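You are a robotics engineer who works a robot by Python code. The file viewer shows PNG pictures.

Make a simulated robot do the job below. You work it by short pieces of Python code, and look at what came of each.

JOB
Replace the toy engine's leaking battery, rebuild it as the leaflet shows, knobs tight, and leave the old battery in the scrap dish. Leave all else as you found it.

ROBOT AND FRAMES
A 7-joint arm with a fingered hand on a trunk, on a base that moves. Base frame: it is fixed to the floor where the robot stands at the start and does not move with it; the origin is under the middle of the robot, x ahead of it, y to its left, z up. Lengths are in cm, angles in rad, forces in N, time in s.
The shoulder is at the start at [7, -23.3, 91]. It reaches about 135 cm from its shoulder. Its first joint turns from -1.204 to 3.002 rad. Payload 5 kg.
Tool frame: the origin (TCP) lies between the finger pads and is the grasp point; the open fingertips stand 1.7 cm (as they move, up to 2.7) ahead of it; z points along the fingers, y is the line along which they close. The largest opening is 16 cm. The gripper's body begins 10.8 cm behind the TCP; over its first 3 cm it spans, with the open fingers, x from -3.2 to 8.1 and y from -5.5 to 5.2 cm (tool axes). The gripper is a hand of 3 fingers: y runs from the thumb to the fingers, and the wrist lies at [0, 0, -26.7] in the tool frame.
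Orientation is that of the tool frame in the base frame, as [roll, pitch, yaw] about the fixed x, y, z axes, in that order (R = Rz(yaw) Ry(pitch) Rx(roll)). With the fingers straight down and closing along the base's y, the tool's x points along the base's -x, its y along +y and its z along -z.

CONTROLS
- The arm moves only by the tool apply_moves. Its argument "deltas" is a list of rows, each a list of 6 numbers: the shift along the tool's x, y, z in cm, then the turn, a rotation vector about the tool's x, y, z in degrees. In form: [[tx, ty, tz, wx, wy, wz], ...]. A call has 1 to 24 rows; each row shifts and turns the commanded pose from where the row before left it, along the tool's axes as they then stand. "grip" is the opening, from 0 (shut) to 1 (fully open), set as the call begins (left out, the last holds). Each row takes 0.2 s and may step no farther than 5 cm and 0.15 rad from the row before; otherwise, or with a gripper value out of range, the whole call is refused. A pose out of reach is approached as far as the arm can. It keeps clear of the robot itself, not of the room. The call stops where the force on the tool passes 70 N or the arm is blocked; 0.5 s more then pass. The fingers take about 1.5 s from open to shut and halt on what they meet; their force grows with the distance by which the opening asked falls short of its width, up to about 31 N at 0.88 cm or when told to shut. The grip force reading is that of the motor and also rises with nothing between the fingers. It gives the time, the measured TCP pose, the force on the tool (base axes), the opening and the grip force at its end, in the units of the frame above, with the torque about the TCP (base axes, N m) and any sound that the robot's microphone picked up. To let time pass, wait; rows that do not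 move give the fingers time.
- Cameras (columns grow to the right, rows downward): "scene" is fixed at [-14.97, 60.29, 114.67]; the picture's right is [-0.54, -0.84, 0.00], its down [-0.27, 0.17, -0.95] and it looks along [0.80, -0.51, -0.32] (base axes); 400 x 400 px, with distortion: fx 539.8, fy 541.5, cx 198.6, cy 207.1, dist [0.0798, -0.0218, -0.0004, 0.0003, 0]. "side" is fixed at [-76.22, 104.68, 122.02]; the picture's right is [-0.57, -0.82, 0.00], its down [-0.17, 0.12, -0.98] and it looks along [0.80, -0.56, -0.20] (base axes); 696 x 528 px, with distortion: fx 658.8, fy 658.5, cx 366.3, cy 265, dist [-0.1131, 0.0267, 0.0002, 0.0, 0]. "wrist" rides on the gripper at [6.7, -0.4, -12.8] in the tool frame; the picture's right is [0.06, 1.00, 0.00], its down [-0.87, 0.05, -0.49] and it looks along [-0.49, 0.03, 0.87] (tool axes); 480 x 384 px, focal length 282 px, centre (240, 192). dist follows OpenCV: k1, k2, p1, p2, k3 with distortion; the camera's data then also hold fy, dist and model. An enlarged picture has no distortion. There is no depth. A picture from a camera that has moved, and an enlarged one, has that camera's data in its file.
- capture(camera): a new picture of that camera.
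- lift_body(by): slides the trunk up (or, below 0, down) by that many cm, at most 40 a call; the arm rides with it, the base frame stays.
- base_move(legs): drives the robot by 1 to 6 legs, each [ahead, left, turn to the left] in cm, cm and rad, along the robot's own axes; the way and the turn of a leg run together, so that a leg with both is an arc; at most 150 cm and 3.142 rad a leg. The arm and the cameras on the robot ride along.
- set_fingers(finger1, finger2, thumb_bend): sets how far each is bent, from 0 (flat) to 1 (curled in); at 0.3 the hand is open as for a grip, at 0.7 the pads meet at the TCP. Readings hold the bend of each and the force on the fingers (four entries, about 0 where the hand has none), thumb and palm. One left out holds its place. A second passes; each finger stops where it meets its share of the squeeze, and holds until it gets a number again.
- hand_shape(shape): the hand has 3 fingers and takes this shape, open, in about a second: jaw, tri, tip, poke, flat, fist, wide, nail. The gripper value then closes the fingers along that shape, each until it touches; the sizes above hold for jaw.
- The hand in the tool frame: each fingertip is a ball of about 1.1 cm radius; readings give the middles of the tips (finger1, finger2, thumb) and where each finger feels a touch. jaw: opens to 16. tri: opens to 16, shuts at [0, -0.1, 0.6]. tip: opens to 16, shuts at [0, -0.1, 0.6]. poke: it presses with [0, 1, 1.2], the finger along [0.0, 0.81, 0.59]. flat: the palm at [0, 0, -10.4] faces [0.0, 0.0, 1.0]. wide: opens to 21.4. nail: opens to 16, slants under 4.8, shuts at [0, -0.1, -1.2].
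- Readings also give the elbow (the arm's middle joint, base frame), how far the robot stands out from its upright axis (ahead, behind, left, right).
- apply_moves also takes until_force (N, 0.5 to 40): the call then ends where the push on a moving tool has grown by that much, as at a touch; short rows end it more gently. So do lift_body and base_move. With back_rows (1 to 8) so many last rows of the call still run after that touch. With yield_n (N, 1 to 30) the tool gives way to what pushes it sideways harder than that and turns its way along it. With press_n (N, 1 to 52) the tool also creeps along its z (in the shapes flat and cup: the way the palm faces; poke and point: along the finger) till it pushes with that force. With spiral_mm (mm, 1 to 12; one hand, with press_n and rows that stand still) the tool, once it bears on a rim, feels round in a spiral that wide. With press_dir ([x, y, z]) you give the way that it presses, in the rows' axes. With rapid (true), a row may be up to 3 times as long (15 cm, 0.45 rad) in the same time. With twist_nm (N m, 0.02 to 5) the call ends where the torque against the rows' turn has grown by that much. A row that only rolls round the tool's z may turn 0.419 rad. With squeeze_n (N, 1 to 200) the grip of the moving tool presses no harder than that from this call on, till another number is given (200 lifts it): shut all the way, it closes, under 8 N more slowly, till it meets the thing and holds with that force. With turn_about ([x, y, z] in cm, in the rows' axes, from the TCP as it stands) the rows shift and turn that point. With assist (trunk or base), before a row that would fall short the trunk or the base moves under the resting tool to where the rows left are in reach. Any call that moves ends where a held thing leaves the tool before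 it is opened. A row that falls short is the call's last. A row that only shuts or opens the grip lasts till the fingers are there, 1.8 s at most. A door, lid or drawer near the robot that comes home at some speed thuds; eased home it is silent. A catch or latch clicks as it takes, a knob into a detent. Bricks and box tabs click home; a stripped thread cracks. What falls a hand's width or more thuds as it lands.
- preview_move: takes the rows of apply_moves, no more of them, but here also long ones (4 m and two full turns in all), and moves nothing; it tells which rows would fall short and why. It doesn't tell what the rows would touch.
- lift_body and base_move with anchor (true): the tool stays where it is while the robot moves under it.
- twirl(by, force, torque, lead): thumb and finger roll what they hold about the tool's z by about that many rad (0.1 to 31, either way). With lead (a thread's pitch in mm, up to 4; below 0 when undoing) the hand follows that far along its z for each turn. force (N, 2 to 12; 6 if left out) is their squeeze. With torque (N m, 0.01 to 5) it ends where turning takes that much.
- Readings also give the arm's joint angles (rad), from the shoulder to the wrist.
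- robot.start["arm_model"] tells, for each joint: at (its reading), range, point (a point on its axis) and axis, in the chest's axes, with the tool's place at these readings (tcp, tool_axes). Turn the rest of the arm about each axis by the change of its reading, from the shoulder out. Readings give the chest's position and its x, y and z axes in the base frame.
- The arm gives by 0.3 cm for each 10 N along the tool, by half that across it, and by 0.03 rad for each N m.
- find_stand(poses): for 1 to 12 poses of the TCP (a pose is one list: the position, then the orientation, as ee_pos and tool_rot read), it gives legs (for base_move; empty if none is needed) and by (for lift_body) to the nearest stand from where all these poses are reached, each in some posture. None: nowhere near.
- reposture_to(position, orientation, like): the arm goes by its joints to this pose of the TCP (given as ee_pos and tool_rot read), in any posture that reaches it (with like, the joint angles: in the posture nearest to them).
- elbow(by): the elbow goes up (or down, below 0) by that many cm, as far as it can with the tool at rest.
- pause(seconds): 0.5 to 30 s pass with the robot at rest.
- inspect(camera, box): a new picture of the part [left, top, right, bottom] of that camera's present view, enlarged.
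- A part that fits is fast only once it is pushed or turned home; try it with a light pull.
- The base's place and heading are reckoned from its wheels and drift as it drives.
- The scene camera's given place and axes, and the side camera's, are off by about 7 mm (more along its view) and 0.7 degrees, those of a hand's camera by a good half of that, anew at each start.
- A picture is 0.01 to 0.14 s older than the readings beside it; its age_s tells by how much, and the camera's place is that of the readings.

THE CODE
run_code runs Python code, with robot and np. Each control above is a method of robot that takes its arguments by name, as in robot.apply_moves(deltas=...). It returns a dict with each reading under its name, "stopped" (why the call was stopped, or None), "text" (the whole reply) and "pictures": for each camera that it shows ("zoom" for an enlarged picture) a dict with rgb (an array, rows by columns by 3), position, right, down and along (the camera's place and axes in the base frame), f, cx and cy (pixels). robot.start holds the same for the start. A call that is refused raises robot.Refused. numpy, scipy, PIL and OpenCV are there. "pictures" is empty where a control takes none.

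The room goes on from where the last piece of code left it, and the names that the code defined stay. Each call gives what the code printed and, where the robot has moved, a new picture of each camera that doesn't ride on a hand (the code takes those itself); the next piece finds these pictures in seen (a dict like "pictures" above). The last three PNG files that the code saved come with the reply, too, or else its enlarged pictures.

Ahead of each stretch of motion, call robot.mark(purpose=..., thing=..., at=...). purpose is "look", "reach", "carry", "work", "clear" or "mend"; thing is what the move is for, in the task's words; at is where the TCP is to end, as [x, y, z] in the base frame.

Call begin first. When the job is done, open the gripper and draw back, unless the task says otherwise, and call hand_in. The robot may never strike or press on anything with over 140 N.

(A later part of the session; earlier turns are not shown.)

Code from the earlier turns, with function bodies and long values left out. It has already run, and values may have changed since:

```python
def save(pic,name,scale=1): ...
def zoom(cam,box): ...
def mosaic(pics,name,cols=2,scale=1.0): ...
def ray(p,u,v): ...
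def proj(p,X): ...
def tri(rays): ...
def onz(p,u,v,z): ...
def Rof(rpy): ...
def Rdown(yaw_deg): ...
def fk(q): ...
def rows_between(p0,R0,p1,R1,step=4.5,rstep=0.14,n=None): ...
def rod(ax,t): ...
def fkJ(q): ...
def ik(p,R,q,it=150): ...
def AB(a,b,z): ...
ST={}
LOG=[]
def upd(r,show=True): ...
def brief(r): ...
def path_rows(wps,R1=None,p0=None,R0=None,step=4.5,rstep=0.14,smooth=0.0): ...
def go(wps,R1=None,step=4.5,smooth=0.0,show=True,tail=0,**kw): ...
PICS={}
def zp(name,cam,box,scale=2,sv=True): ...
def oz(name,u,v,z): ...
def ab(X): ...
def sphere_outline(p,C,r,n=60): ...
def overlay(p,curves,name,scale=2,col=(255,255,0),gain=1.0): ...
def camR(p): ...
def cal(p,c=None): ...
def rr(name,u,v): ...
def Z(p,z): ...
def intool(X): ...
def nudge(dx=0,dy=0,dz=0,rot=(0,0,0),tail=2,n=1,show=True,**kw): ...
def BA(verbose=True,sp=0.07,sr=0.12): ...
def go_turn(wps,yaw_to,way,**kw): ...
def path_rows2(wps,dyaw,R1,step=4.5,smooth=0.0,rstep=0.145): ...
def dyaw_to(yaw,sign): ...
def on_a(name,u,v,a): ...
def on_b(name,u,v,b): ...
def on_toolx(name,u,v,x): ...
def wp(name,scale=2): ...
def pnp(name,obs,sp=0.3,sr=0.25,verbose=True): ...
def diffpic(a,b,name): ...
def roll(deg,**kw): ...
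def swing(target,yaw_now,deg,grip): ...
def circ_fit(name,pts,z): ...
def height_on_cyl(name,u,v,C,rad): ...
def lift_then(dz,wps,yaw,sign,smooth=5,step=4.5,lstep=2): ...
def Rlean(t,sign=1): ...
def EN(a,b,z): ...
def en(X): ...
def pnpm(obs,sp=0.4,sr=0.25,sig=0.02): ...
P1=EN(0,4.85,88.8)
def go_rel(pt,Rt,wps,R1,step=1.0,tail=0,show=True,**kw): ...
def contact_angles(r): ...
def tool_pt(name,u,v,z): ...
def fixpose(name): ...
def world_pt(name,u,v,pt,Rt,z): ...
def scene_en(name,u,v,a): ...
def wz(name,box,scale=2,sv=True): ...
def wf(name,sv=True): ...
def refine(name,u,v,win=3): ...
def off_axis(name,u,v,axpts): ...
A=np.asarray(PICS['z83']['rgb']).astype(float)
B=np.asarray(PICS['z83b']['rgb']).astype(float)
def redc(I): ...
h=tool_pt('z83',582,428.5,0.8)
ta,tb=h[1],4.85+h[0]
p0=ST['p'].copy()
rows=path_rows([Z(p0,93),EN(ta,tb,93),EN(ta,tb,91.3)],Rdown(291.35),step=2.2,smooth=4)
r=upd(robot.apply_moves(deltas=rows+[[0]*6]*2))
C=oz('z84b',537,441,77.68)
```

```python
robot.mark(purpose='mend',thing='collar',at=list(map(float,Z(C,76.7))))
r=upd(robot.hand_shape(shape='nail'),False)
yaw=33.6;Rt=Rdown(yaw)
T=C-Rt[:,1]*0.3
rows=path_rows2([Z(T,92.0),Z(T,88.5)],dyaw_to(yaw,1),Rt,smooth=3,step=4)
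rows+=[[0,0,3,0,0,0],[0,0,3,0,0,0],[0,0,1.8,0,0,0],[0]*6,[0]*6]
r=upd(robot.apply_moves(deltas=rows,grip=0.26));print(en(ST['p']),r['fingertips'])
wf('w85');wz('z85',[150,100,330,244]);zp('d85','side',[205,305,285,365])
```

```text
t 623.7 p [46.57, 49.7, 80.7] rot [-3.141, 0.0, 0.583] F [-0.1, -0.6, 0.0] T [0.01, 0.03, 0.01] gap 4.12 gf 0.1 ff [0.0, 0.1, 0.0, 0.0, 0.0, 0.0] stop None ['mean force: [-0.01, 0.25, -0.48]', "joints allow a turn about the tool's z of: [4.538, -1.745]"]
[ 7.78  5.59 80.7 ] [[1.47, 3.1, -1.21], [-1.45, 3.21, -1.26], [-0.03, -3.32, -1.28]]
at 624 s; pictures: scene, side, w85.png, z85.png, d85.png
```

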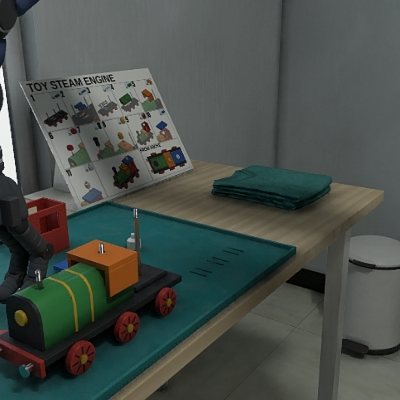

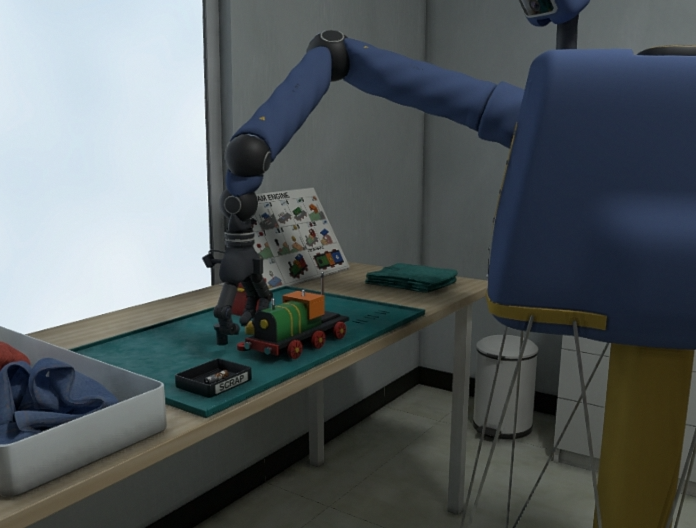

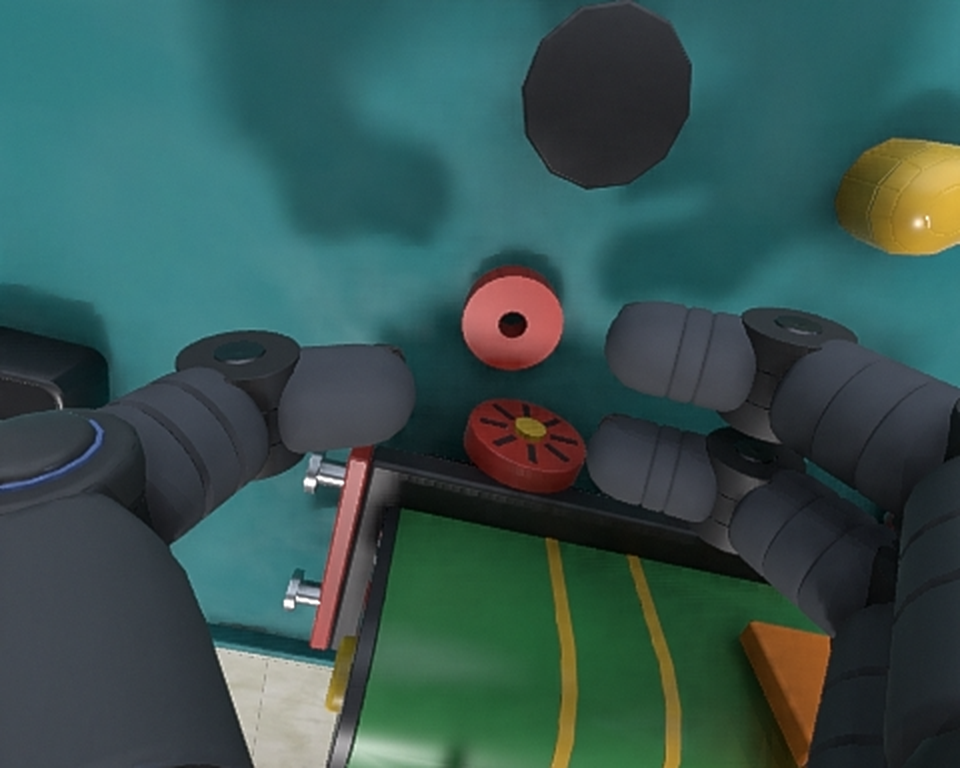

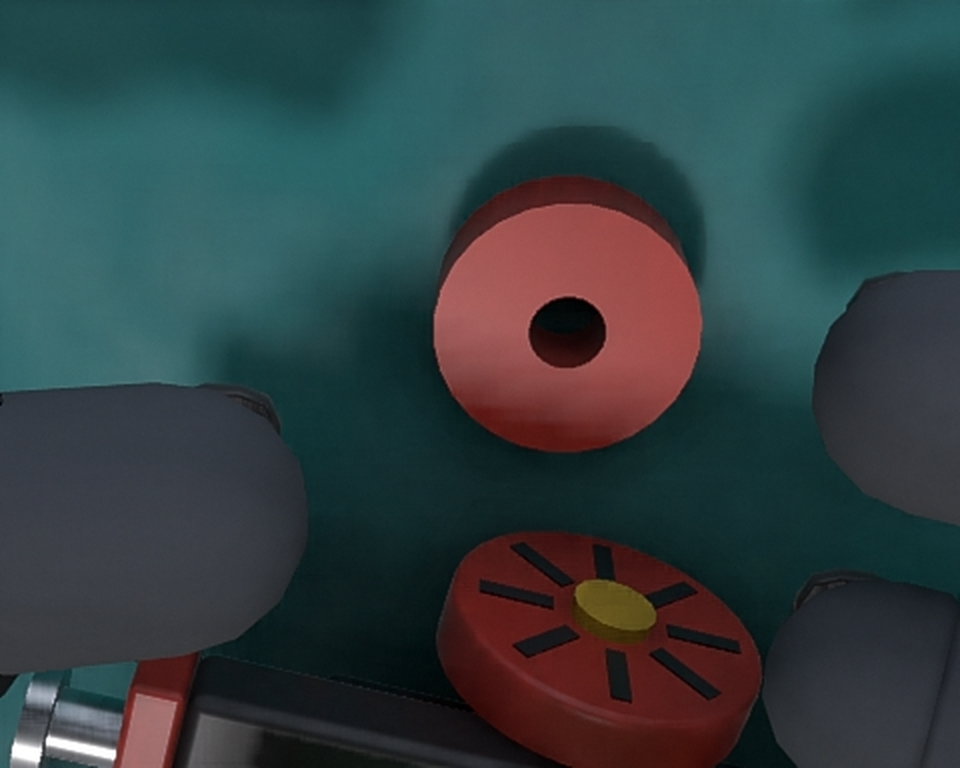

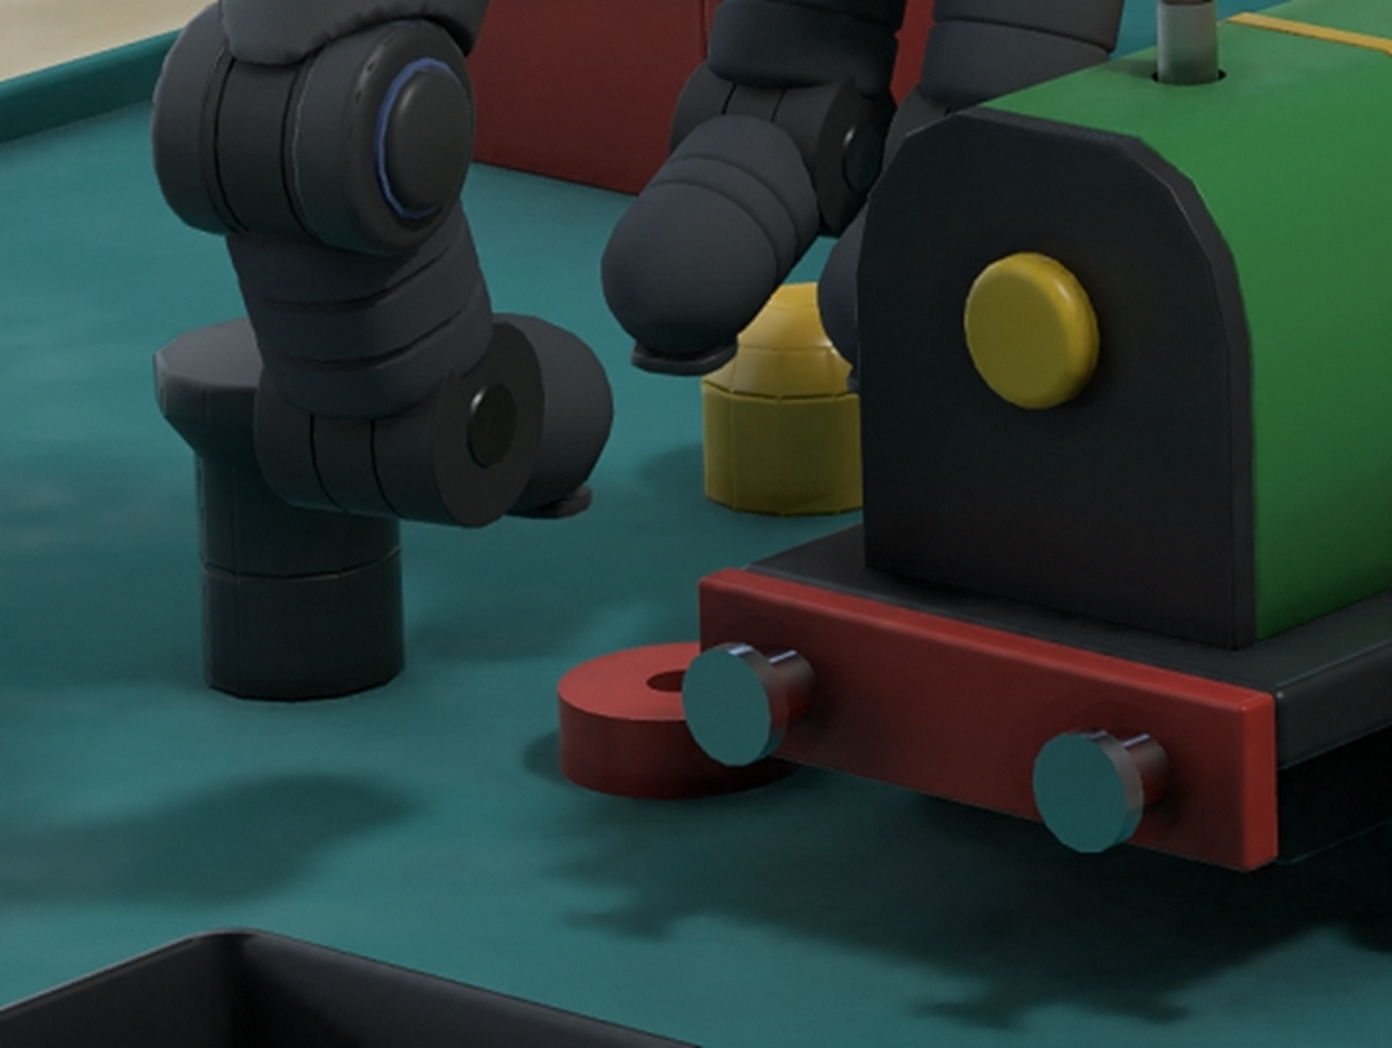

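```python
zt=ST['p'][2]-77.66
h=tool_pt('z85',567.5,332,zt);print(h,np.linalg.norm(tool_pt('z85',433,322,zt)-tool_pt('z85',702,329,zt)))
print('wheel edge in tool',tool_pt('z85',760,675,80.7-78.9),tool_pt('z85',612,603,80.7-78.9))
dx,dy=h[0],h[1]-0.3
rows=[[dx,dy,1.5,0,0,0],[0,0,1.5,0,0,0],[0,0,0.5,0,0,0]]+[[0,0,0.25,0,0,0]]*5
r=upd(robot.apply_moves(deltas=rows,until_force=3.0));print(en(ST['p']),r['fingertips'])
wz('z86',[150,100,330,244])
```

```text
[-0.    0.35  3.04] 3.008417889230055
wheel edge in tool [-3.65  2.89  1.8 ] [-2.77  1.06  1.8 ]
t 626.6 p [46.76, 49.64, 76.44] rot [-3.141, 0.0, 0.583] F [0.0, 0.1, 0.4] T [-0.02, -0.01, 0.01] gap 4.17 gf 0.0 ff [0.0, 0.4, 0.0, 0.1, 0.0, 0.1] stop stopped in row 8: the force on the tool changed by as much as was asked; the commanded pose now lies on the row's line, as far along as the tool got ['touch: [-, [-1.62, 2.48, 0.0], -]', "joints allow a turn about the tool's z of: [4.538, -1.745]", "stopped in row 8: the force on the tool changed by as much as was asked; the commanded pose now lies on the row's line, as far along as the tool got"]
[ 7.93  5.47 76.44] [[1.56, 3.18, -1.24], [-1.45, 3.21, -1.26], [-0.03, -3.32, -1.28]]
at 627 s; pictures: scene, side, z86.png
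```

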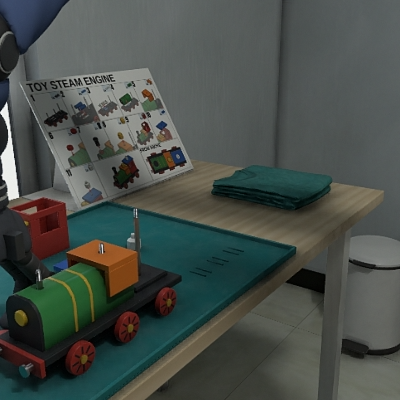

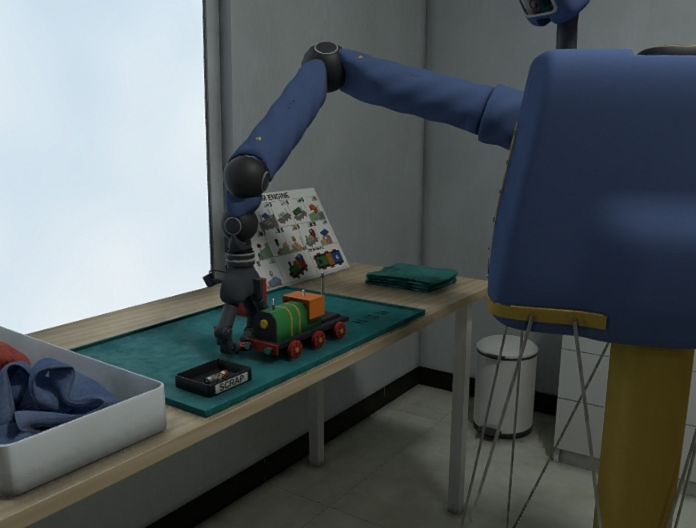

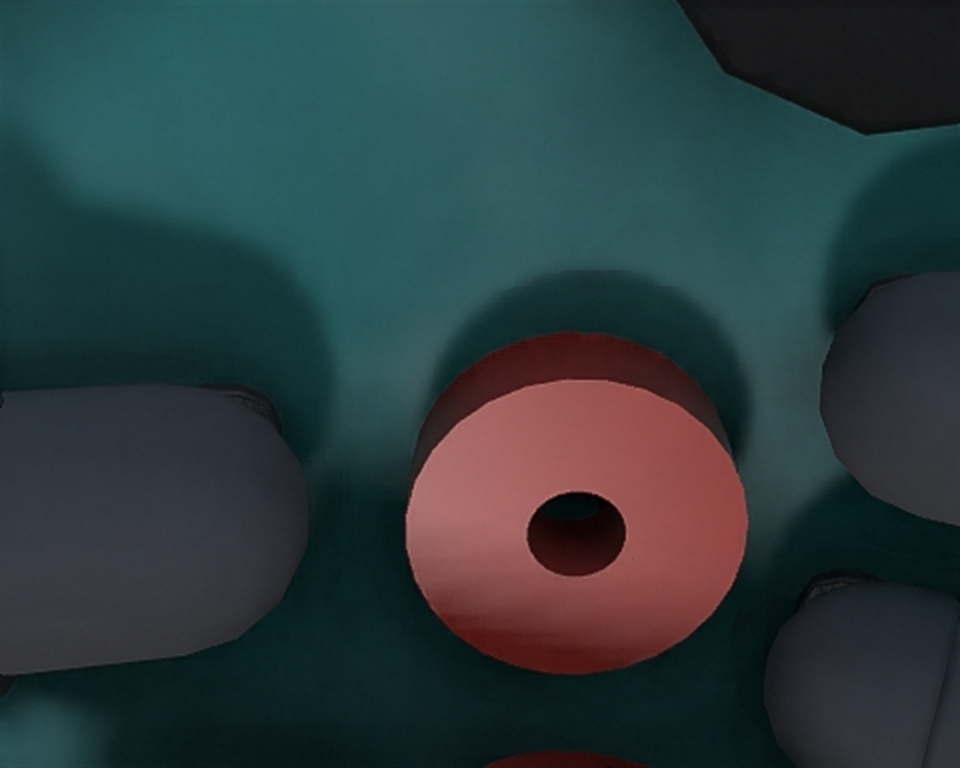

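```python
r=upd(robot.apply_moves(deltas=[[0]*6]*5,grip=0.0,squeeze_n=6,press_n=2));print(en(ST['p']),r['fingertips'],contact_angles(r))
wz('z87',[150,100,330,244])
```

```text
t 629.3 p [46.8, 49.76, 76.5] rot [-3.141, 0.0, 0.583] F [-0.5, -0.9, 2.6] T [-0.04, 0.0, -0.01] gap 1.99 gf 6.6 ff [2.5, 4.5, 0.0, 0.0, 5.6, 0.0] stop None ['mean force: [-0.38, -0.27, 2.3]', 'touch: [[0.85, 1.28, -0.74], [-0.97, 1.31, -0.51], [0.12, -1.4, -1.16]]', "joints allow a turn about the tool's z of: [4.538, -1.745]"]
[ 8.01  5.57 76.5 ] [[1.52, 1.92, -1.27], [-1.46, 1.98, -1.2], [0.0, -2.3, -1.35]] [39.6, 45.8, 11.9]
at 629 s; pictures: scene, side, z87.png
```

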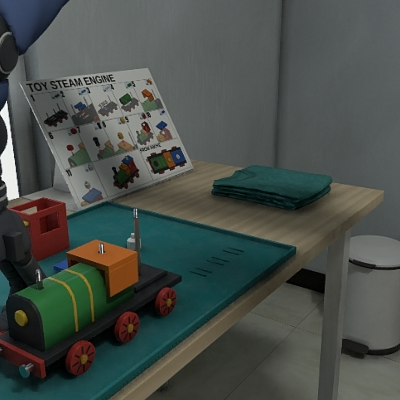

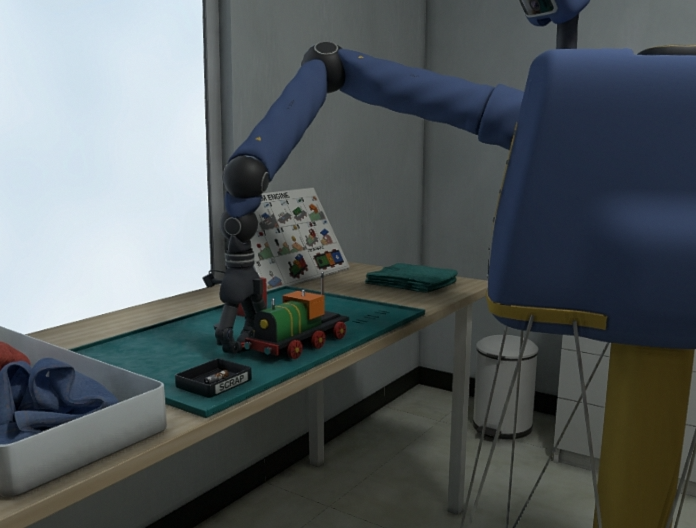

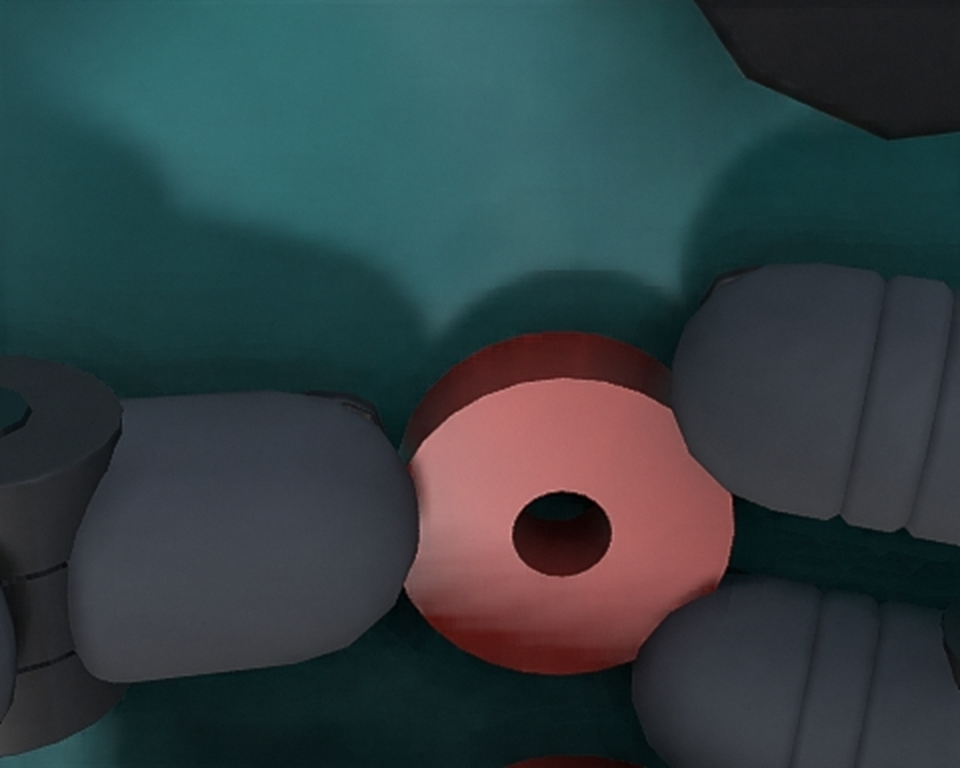

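```python
robot.mark(purpose='carry',thing='collar',at=list(map(float,EN(0,4.85,86.45))))
r=upd(robot.apply_moves(deltas=[[0,0,-0.5,0,0,0],[0,0,-0.8,0,0,0],[0,0,-0.8,0,0,0]]));print(en(ST['p']),r['fingertips'],contact_angles(r))
wz('z88',[150,100,330,244])
```

```text
t 630.3 p [46.84, 49.81, 78.6] rot [-3.141, -0.002, 0.583] F [-0.2, 0.4, 0.7] T [0.0, 0.02, 0.0] gap 1.93 gf 6.2 ff [2.5, 3.2, 0.0, 0.0, 4.6, 0.0] stop None ['touch: [[0.87, 1.39, -0.77], [-1.01, 1.17, -0.73], [0.09, -1.36, -1.08]]', "joints allow a turn about the tool's z of: [4.538, -1.745]"]
[ 8.07  5.6  78.6 ] [[1.52, 1.92, -1.27], [-1.46, 1.98, -1.2], [0.0, -2.3, -1.35]] [43.3, 30.1, 16.0]
at 630 s; pictures: scene, side, z88.png
```

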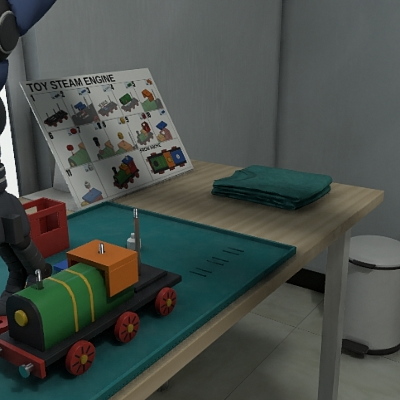

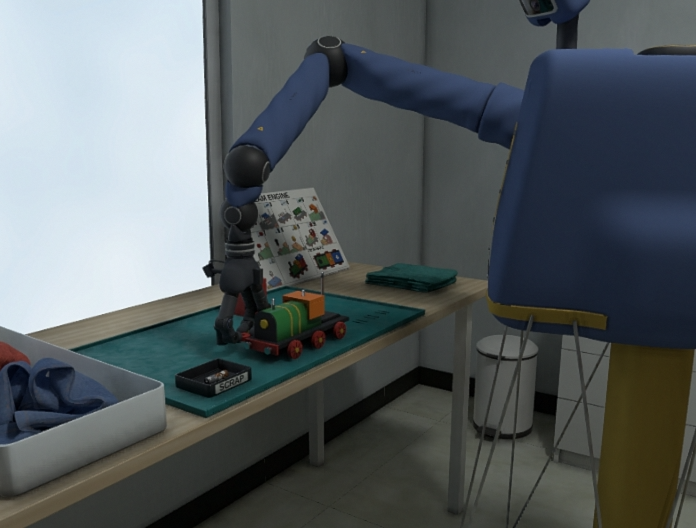

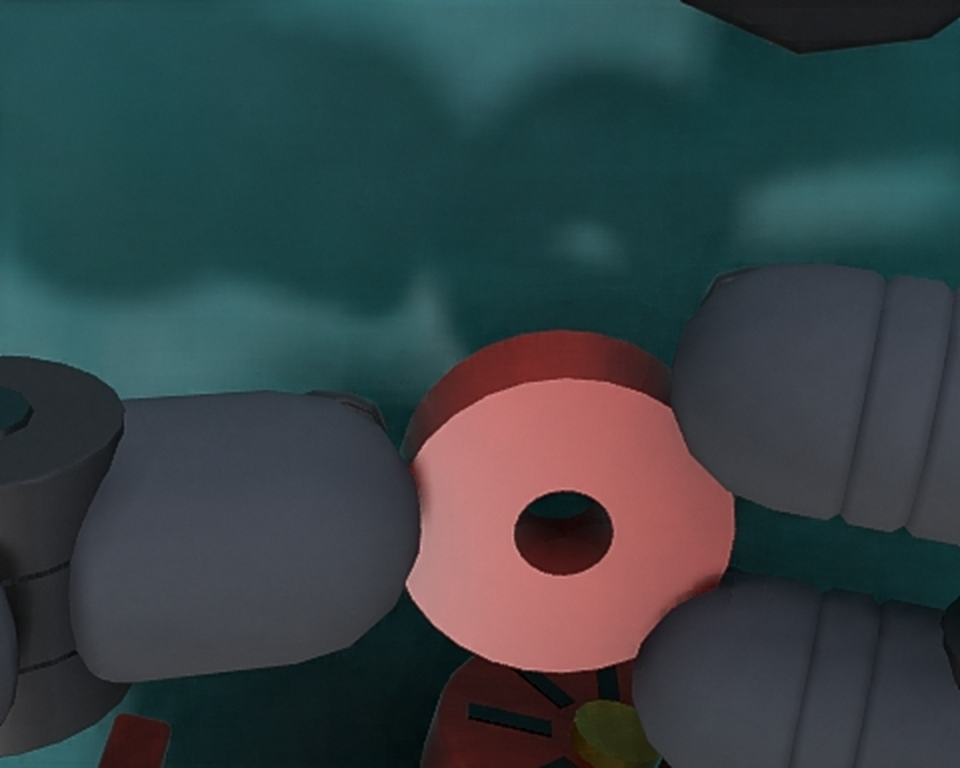

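```python
h=tool_pt('z88',563.5,533,-1.1);print(h,np.linalg.norm(tool_pt('z88',515,530,-1.1)-tool_pt('z88',613,535,-1.1)))
Rt=Rdown(33.6);T=P1-Rt@np.array([h[0],h[1],0])
p0=ST['p'].copy()
rows=path_rows([Z(p0,90.6),Z(T,90.6),Z(T,89.5)],Rt,step=2.0,smooth=2.5)
r=upd(robot.apply_moves(deltas=rows+[[0]*6]*2));print(en(ST['p']),r['fingertips'],contact_angles(r))
wz('z89',[150,100,330,244]);zp('d89','side',[255,275,300,320]);wf('w89')
```

```text
[-0.19  0.13 -1.1 ] 0.8690474413279569
t 632.9 p [39.55, 46.39, 89.07] rot [3.138, 0.0, 0.59] F [-0.6, -0.2, 0.2] T [0.0, -0.01, 0.04] gap 1.92 gf 6.4 ff [2.4, 3.3, 0.1, 0.0, 4.9, 0.0] stop None ['mean force: [-0.72, 0.04, -0.68]', 'touch: [[0.85, 1.26, -0.81], [-1.03, 1.25, -0.56], [0.15, -1.41, -1.12]]', "joints allow a turn about the tool's z of: [4.189, -1.92]"]
[ 0.03  5.07 89.07] [[1.52, 1.92, -1.27], [-1.46, 1.98, -1.2], [0.0, -2.3, -1.35]] [34.9, 41.2, 14.5]
at 633 s; pictures: scene, side, z89.png, d89.png, w89.png
```

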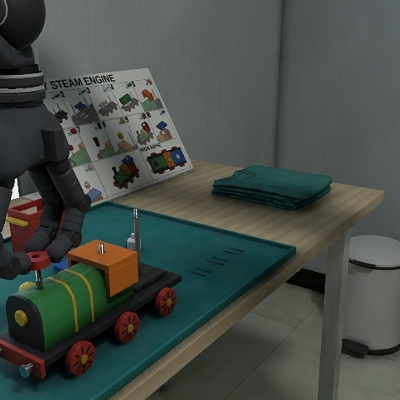

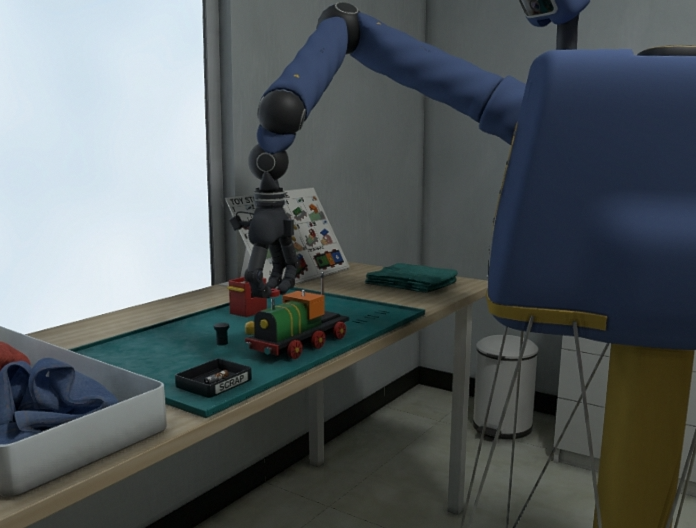

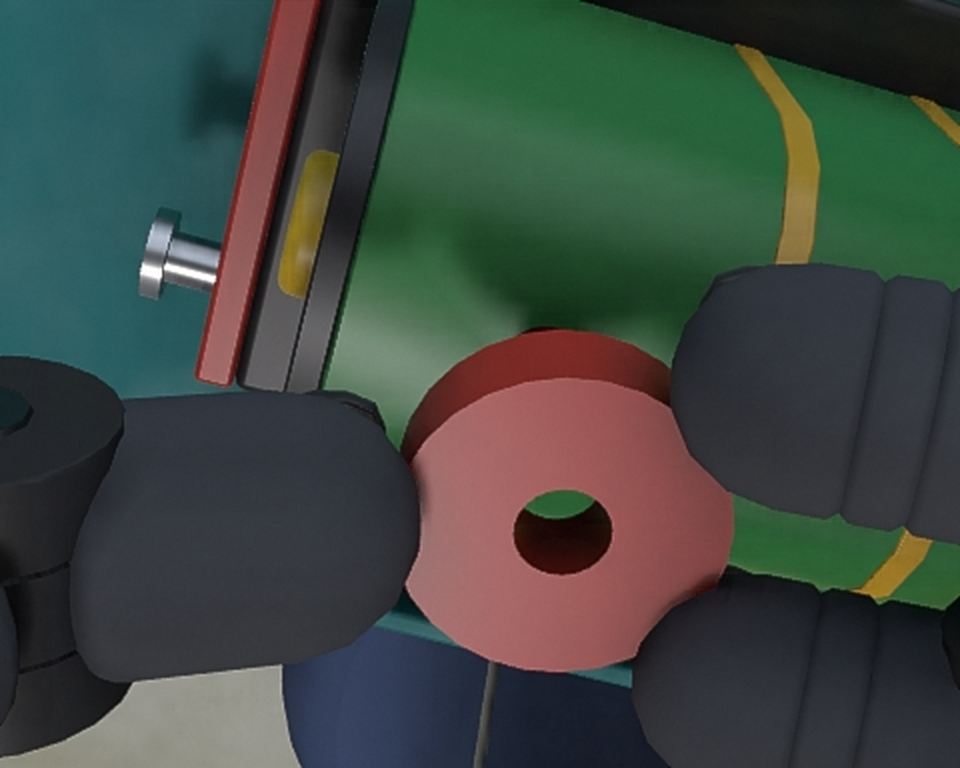

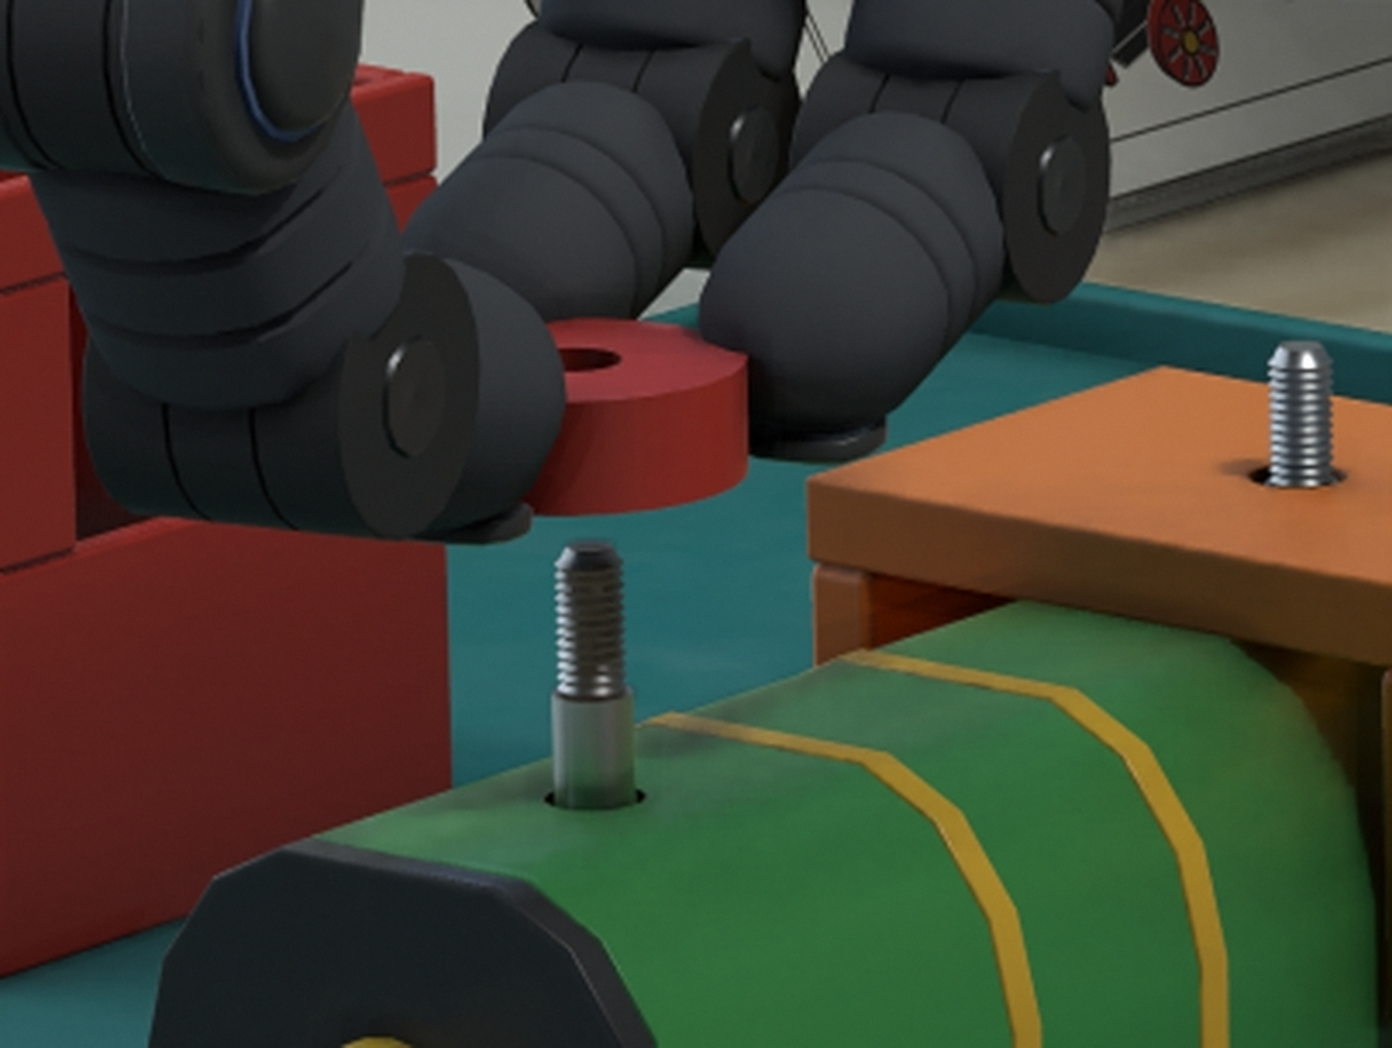

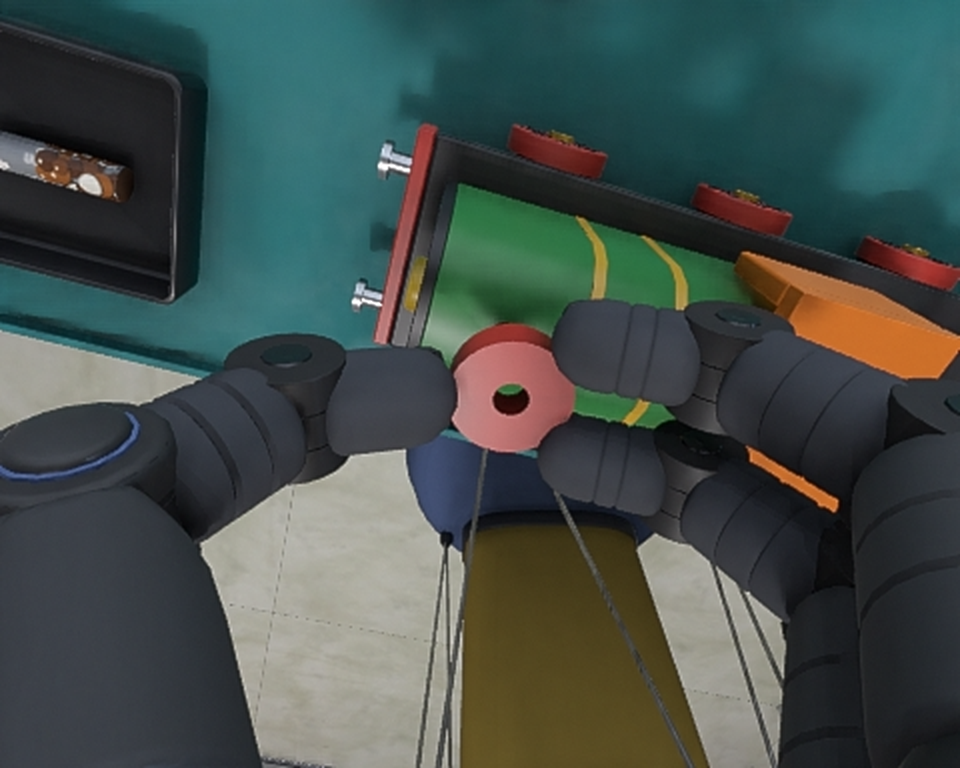

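```python
zt=PICS['z89']['tp'][2]-86.55;print(zt,en(PICS['z89']['tp']))
print('hole edge',tool_pt('z89',549,326.5,zt),'collar',tool_pt('z89',563,532,-1.1))
wz('z89b',[230,145,280,185]);zp('s89','scene',[15,240,75,300])
```

```text
2.72283622224802 [ 0.16  5.08 89.27]
hole edge [0.18 0.12 2.72] collar [-0.18  0.12 -1.1 ]
at 633 s; pictures: z89b.png, s89.png
```

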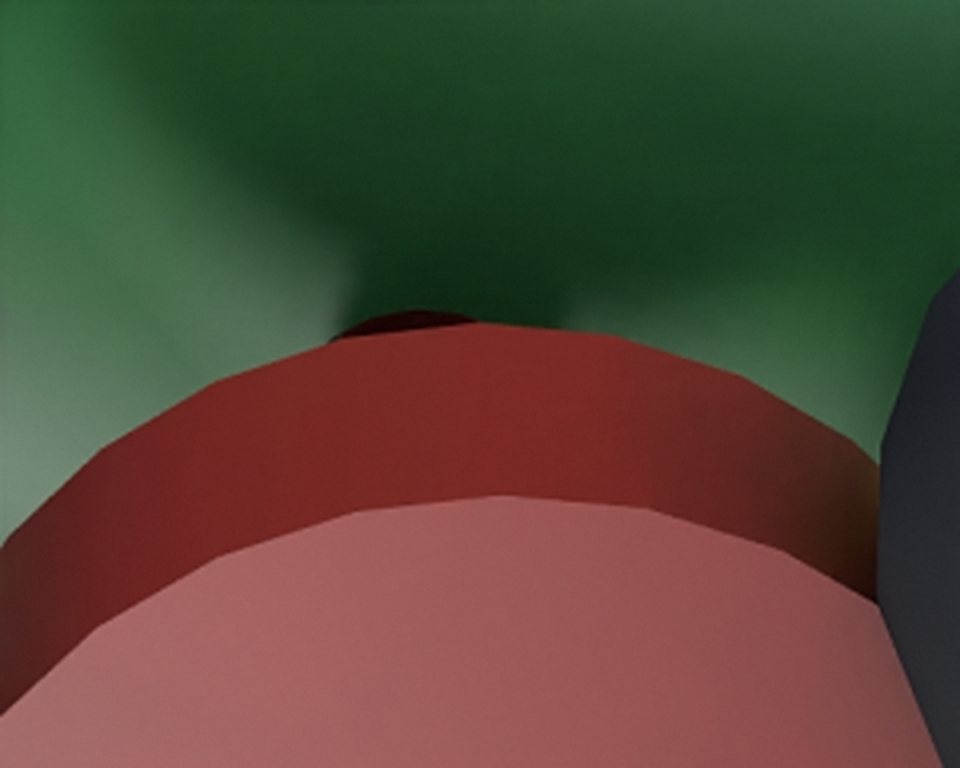

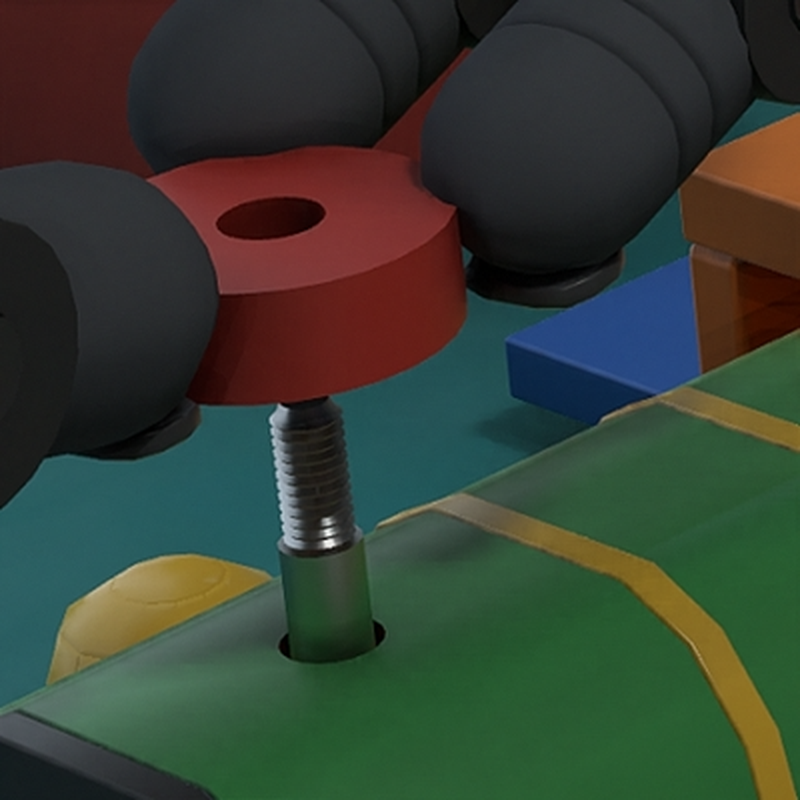

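```python
rows=[[-0.06,0.04,0.2,0,0,0]]+[[0,0,0.25,0,0,0]]*11
r=upd(robot.apply_moves(deltas=rows,until_force=2.0));print(en(ST['p']),r['fingertips'],contact_angles(r))
wz('z90',[150,100,330,244]);zp('s90','scene',[15,250,75,310])
```

```text
t 635.8 p [39.51, 46.21, 86.46] rot [3.138, 0.0, 0.59] F [-0.3, 1.5, 0.6] T [-0.01, -0.01, 0.02] gap 1.91 gf 5.8 ff [2.6, 2.9, 0.1, 0.1, 5.7, 0.0] stop None ['touch: [[0.74, 1.14, -0.76], [-0.97, 1.05, -0.67], [0.28, -1.42, -1.08]]', "joints allow a turn about the tool's z of: [4.189, -1.92]"]
[-0.07  4.92 86.46] [[1.52, 1.92, -1.27], [-1.46, 1.98, -1.2], [0.0, -2.3, -1.35]] [33.2, 29.7, 17.1]
at 636 s; pictures: scene, side, z90.png, s90.png
```

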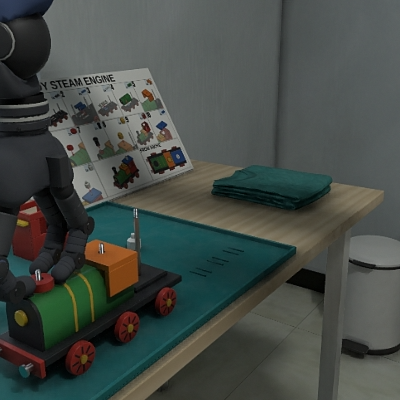

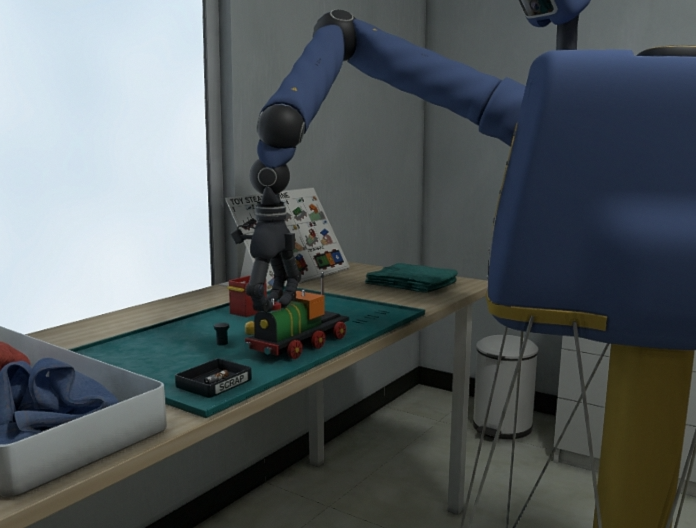

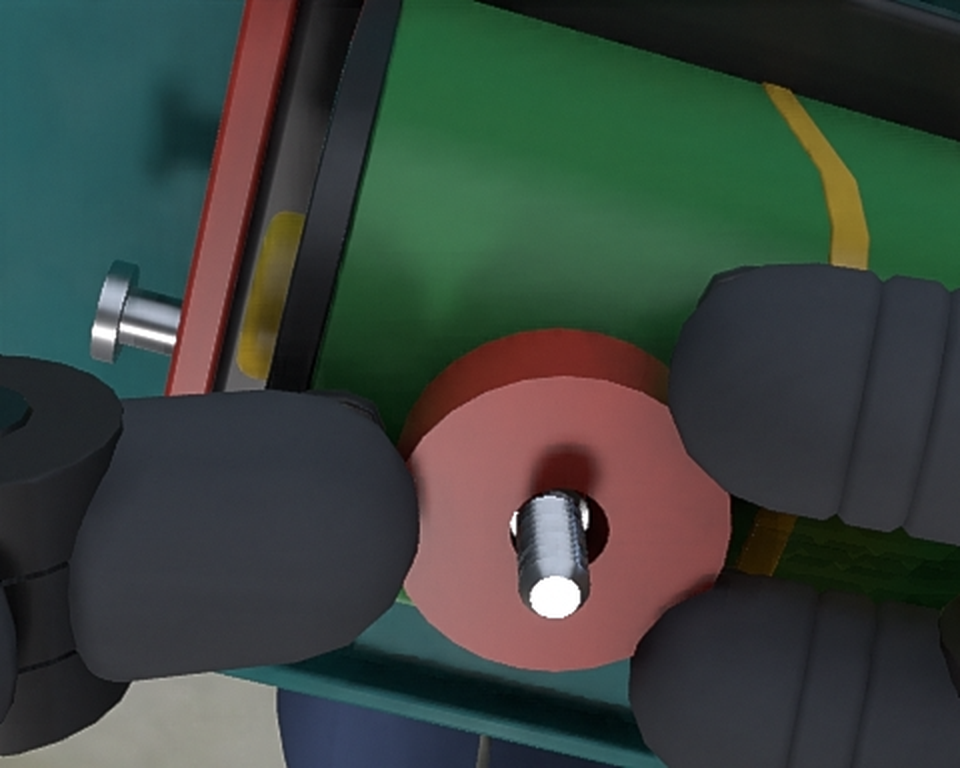

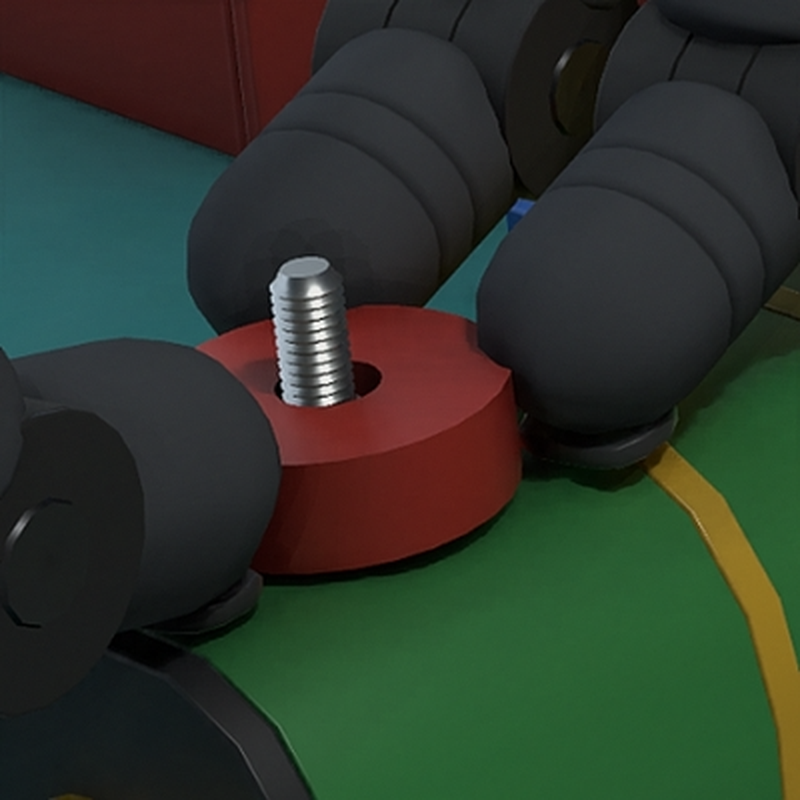

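```python
for i,t in enumerate(LOG):
    if 'roll' in t or 'twirl' in t or 'stroke' in t:
        L=t.split('\n');print(i,' | '.join(x for x in L if not x.startswith(('chest','robot x','stands','trunk','elbow','bend','joints allow','tool_rot'))));print()
robot.mark(purpose='clear',thing='collar',at=list(map(float,Z(ST['p'],91))))
pk=AB(68,28.9,78.9)
r=upd(robot.apply_moves(deltas=[[0,0,-0.05,0,0,0],[0,0,-0.4,0,0,0],[0,0,-1.2,0,0,0]],grip=0.22),False)
robot.mark(purpose='reach',thing='chimney knob',at=list(map(float,pk)))
r=go([Z(ST['p'],91),Z(pk,90.5),Z(pk,86)],Rdown(21.6),smooth=3,show=False)
r=upd(robot.hand_shape(shape='tip'))
print(en(ST['p']))
wz('z91',[150,60,330,204]);zp('s91','scene',[0,240,100,340]);save(PICS['chim_p'],'a.png',2)
```

```text
8 t: 39.7 | ee_pos: [45.31, 30.77, 92.04] | ft_force: [-0.9, -0.6, 1.2] | mean force: [-0.35, 0.27, -0.02] | wrist_torque: [0.04, -0.03, -0.01] | finger_gap: 1.64 | grip_force: 0.1 | shape: tip | finger forces: [0.1, 0.5, 0.0, 0.0, 1.6, 0.0] | fingertips: [[1.43, 1.7, 0.61], [-1.55, 1.69, 0.56], [-0.01, -2.13, 0.45]] | touch: [-, [-0.78, 0.99, 0.38], [0.07, -1.18, 0.35]] | joint angles: [2.084, 0.396, -1.995, 2.265, -1.107, 0.23, -2.628] | fingers rolled: -6.283 | strokes: 3

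9 t: 113.0 | ee_pos: [45.31, 30.96, 92.46] | ft_force: [-0.7, 0.2, -1.0] | mean force: [-0.22, 0.6, -0.36] | wrist_torque: [0.01, -0.01, -0.01] | finger_gap: 2.23 | grip_force: 0.0 | shape: tip | finger forces: [0.1, 0.1, 0.0, 0.1, 0.7, 0.0] | fingertips: [[1.5, 2.23, 0.73], [-1.44, 2.07, 0.61], [0.05, -2.27, 0.43]] | touch: [-, -, [-0.14, -1.16, 0.53]] | joint angles: [1.803, 0.464, -1.665, 2.246, -1.436, 0.176, -2.66] | fingers rolled: -15.708 | strokes: 6

11 t: 143.6 | ee_pos: [45.5, 30.74, 93.02] | ft_force: [-0.2, -0.4, -0.1] | wrist_torque: [0.0, 0.03, -0.04] | finger_gap: 1.54 | grip_force: 5.8 | shape: tip | finger forces: [3.1, 2.9, 0.0, 0.1, 4.8, 0.0] | fingertips: [[1.45, 1.53, 0.61], [-1.54, 1.36, 0.65], [0.05, -2.27, 0.43]] | touch: [[1.02, 0.84, 0.55], [-0.79, 0.86, 0.59], [0.0, -1.19, 0.59]] | joint angles: [1.934, 0.452, -1.812, 2.251, -1.29, 0.216, -2.662] | fingers rolled: -6.283 | strokes: 3 | stopped: it has come off its thread and is still held

37 t: 216.6 | ee_pos: [43.07, 37.14, 89.17] | ft_force: [0.2, -0.2, 0.5] | mean force: [0.13, 0.5, 0.09] | wrist_torque: [-0.01, 0.02, -0.01] | finger_gap: 2.62 | grip_force: 0.1 | shape: tip | finger forces: [0.1, 0.1, 0.1, 0.0, 0.0, 0.0] | fingertips: [[1.54, 2.5, 0.67], [-1.58, 2.36, 0.6], [-0.04, -2.61, 0.42]] | joint angles: [1.927, 0.304, -1.876, 2.147, -1.223, 0.182, -0.438] | fingers rolled: -6.283 | strokes: 3

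39 t: 280.5 | ee_pos: [43.17, 36.96, 89.48] | ft_force: [0.5, 1.5, 0.3] | mean force: [0.35, 0.61, 0.25] | wrist_torque: [0.01, -0.02, 0.01] | finger_gap: 2.4 | grip_force: 0.1 | shape: tip | finger forces: [0.0, 0.0, 0.0, 0.0, 1.4, 0.0] | fingertips: [[1.57, 2.28, 0.68], [-1.46, 2.3, 0.7], [0.0, -2.48, 0.54]] | touch: [-, -, [0.1, -1.45, 0.53]] | joint angles: [1.745, 0.337, -1.667, 2.129, -1.45, 0.129, -0.463] | fingers rolled: -15.708 | strokes: 6

42 t: 295.6 | ee_pos: [43.33, 37.08, 90.29] | ft_force: [-1.1, -0.6, 1.0] | wrist_torque: [-0.04, 0.02, 0.0] | finger_gap: 1.81 | grip_force: 4.2 | shape: tip | finger forces: [2.8, 2.1, 0.0, 0.0, 3.7, 0.0] | fingertips: [[1.52, 1.3, 0.57], [-1.49, 1.48, 0.54], [-0.04, -2.44, 0.31]] | touch: [[0.87, 0.75, 0.53], [-0.97, 0.7, 0.52], [0.15, -1.62, 0.17]] | joint angles: [2.054, 0.264, -2.009, 2.159, -1.068, 0.222, -2.683] | fingers rolled: -5.411 | strokes: 2 | stopped: it has come off its thread and is still held

49 t: 368.9 | ee_pos: [39.45, 46.06, 89.95] | ft_force: [-1.4, 0.4, -1.3] | mean force: [-0.61, 0.52, -0.31] | wrist_torque: [0.01, -0.01, 0.0] | finger_gap: 2.17 | grip_force: 0.0 | shape: tip | finger forces: [0.0, 0.0, 0.1, 0.0, 1.2, 0.0] | fingertips: [[1.48, 2.15, 0.62], [-1.47, 2.14, 0.62], [-0.01, -2.21, 0.47]] | touch: [-, -, [-0.04, -1.23, 0.55]] | joint angles: [1.833, 0.157, -1.758, 1.965, -1.34, 0.18, -2.264] | fingers rolled: -15.708 | strokes: 6

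52 t: 407.7 | ee_pos: [39.48, 46.26, 90.8] | ft_force: [-0.5, 0.4, -1.3] | wrist_torque: [0.04, 0.02, -0.01] | finger_gap: 1.39 | grip_force: 5.8 | shape: tip | finger forces: [3.7, 3.7, 0.0, 0.0, 6.0, 0.0] | fingertips: [[1.47, 1.53, 0.65], [-1.46, 1.5, 0.55], [-0.03, -2.18, 0.56]] | touch: [[0.89, 0.86, 0.7], [-0.78, 0.92, 0.65], [0.06, -1.21, 0.48]] | joint angles: [1.963, 0.134, -1.887, 1.979, -1.175, 0.257, -2.773] | fingers rolled: -9.948 | strokes: 4 | stopped: it has come off its thread and is still held

t 640.2 p [52.69, 51.85, 86.07] rot [-3.138, 0.001, 0.38] F [-0.6, -0.4, 0.6] T [0.01, -0.03, -0.02] gap 15.87 gf 0.1 ff [0.1, 0.0, 0.0, 0.0, 0.0, 0.1] stop None []
[14.26  5.36 86.07]
at 640 s; pictures: scene, side, z91.png, s91.png, a.png
```

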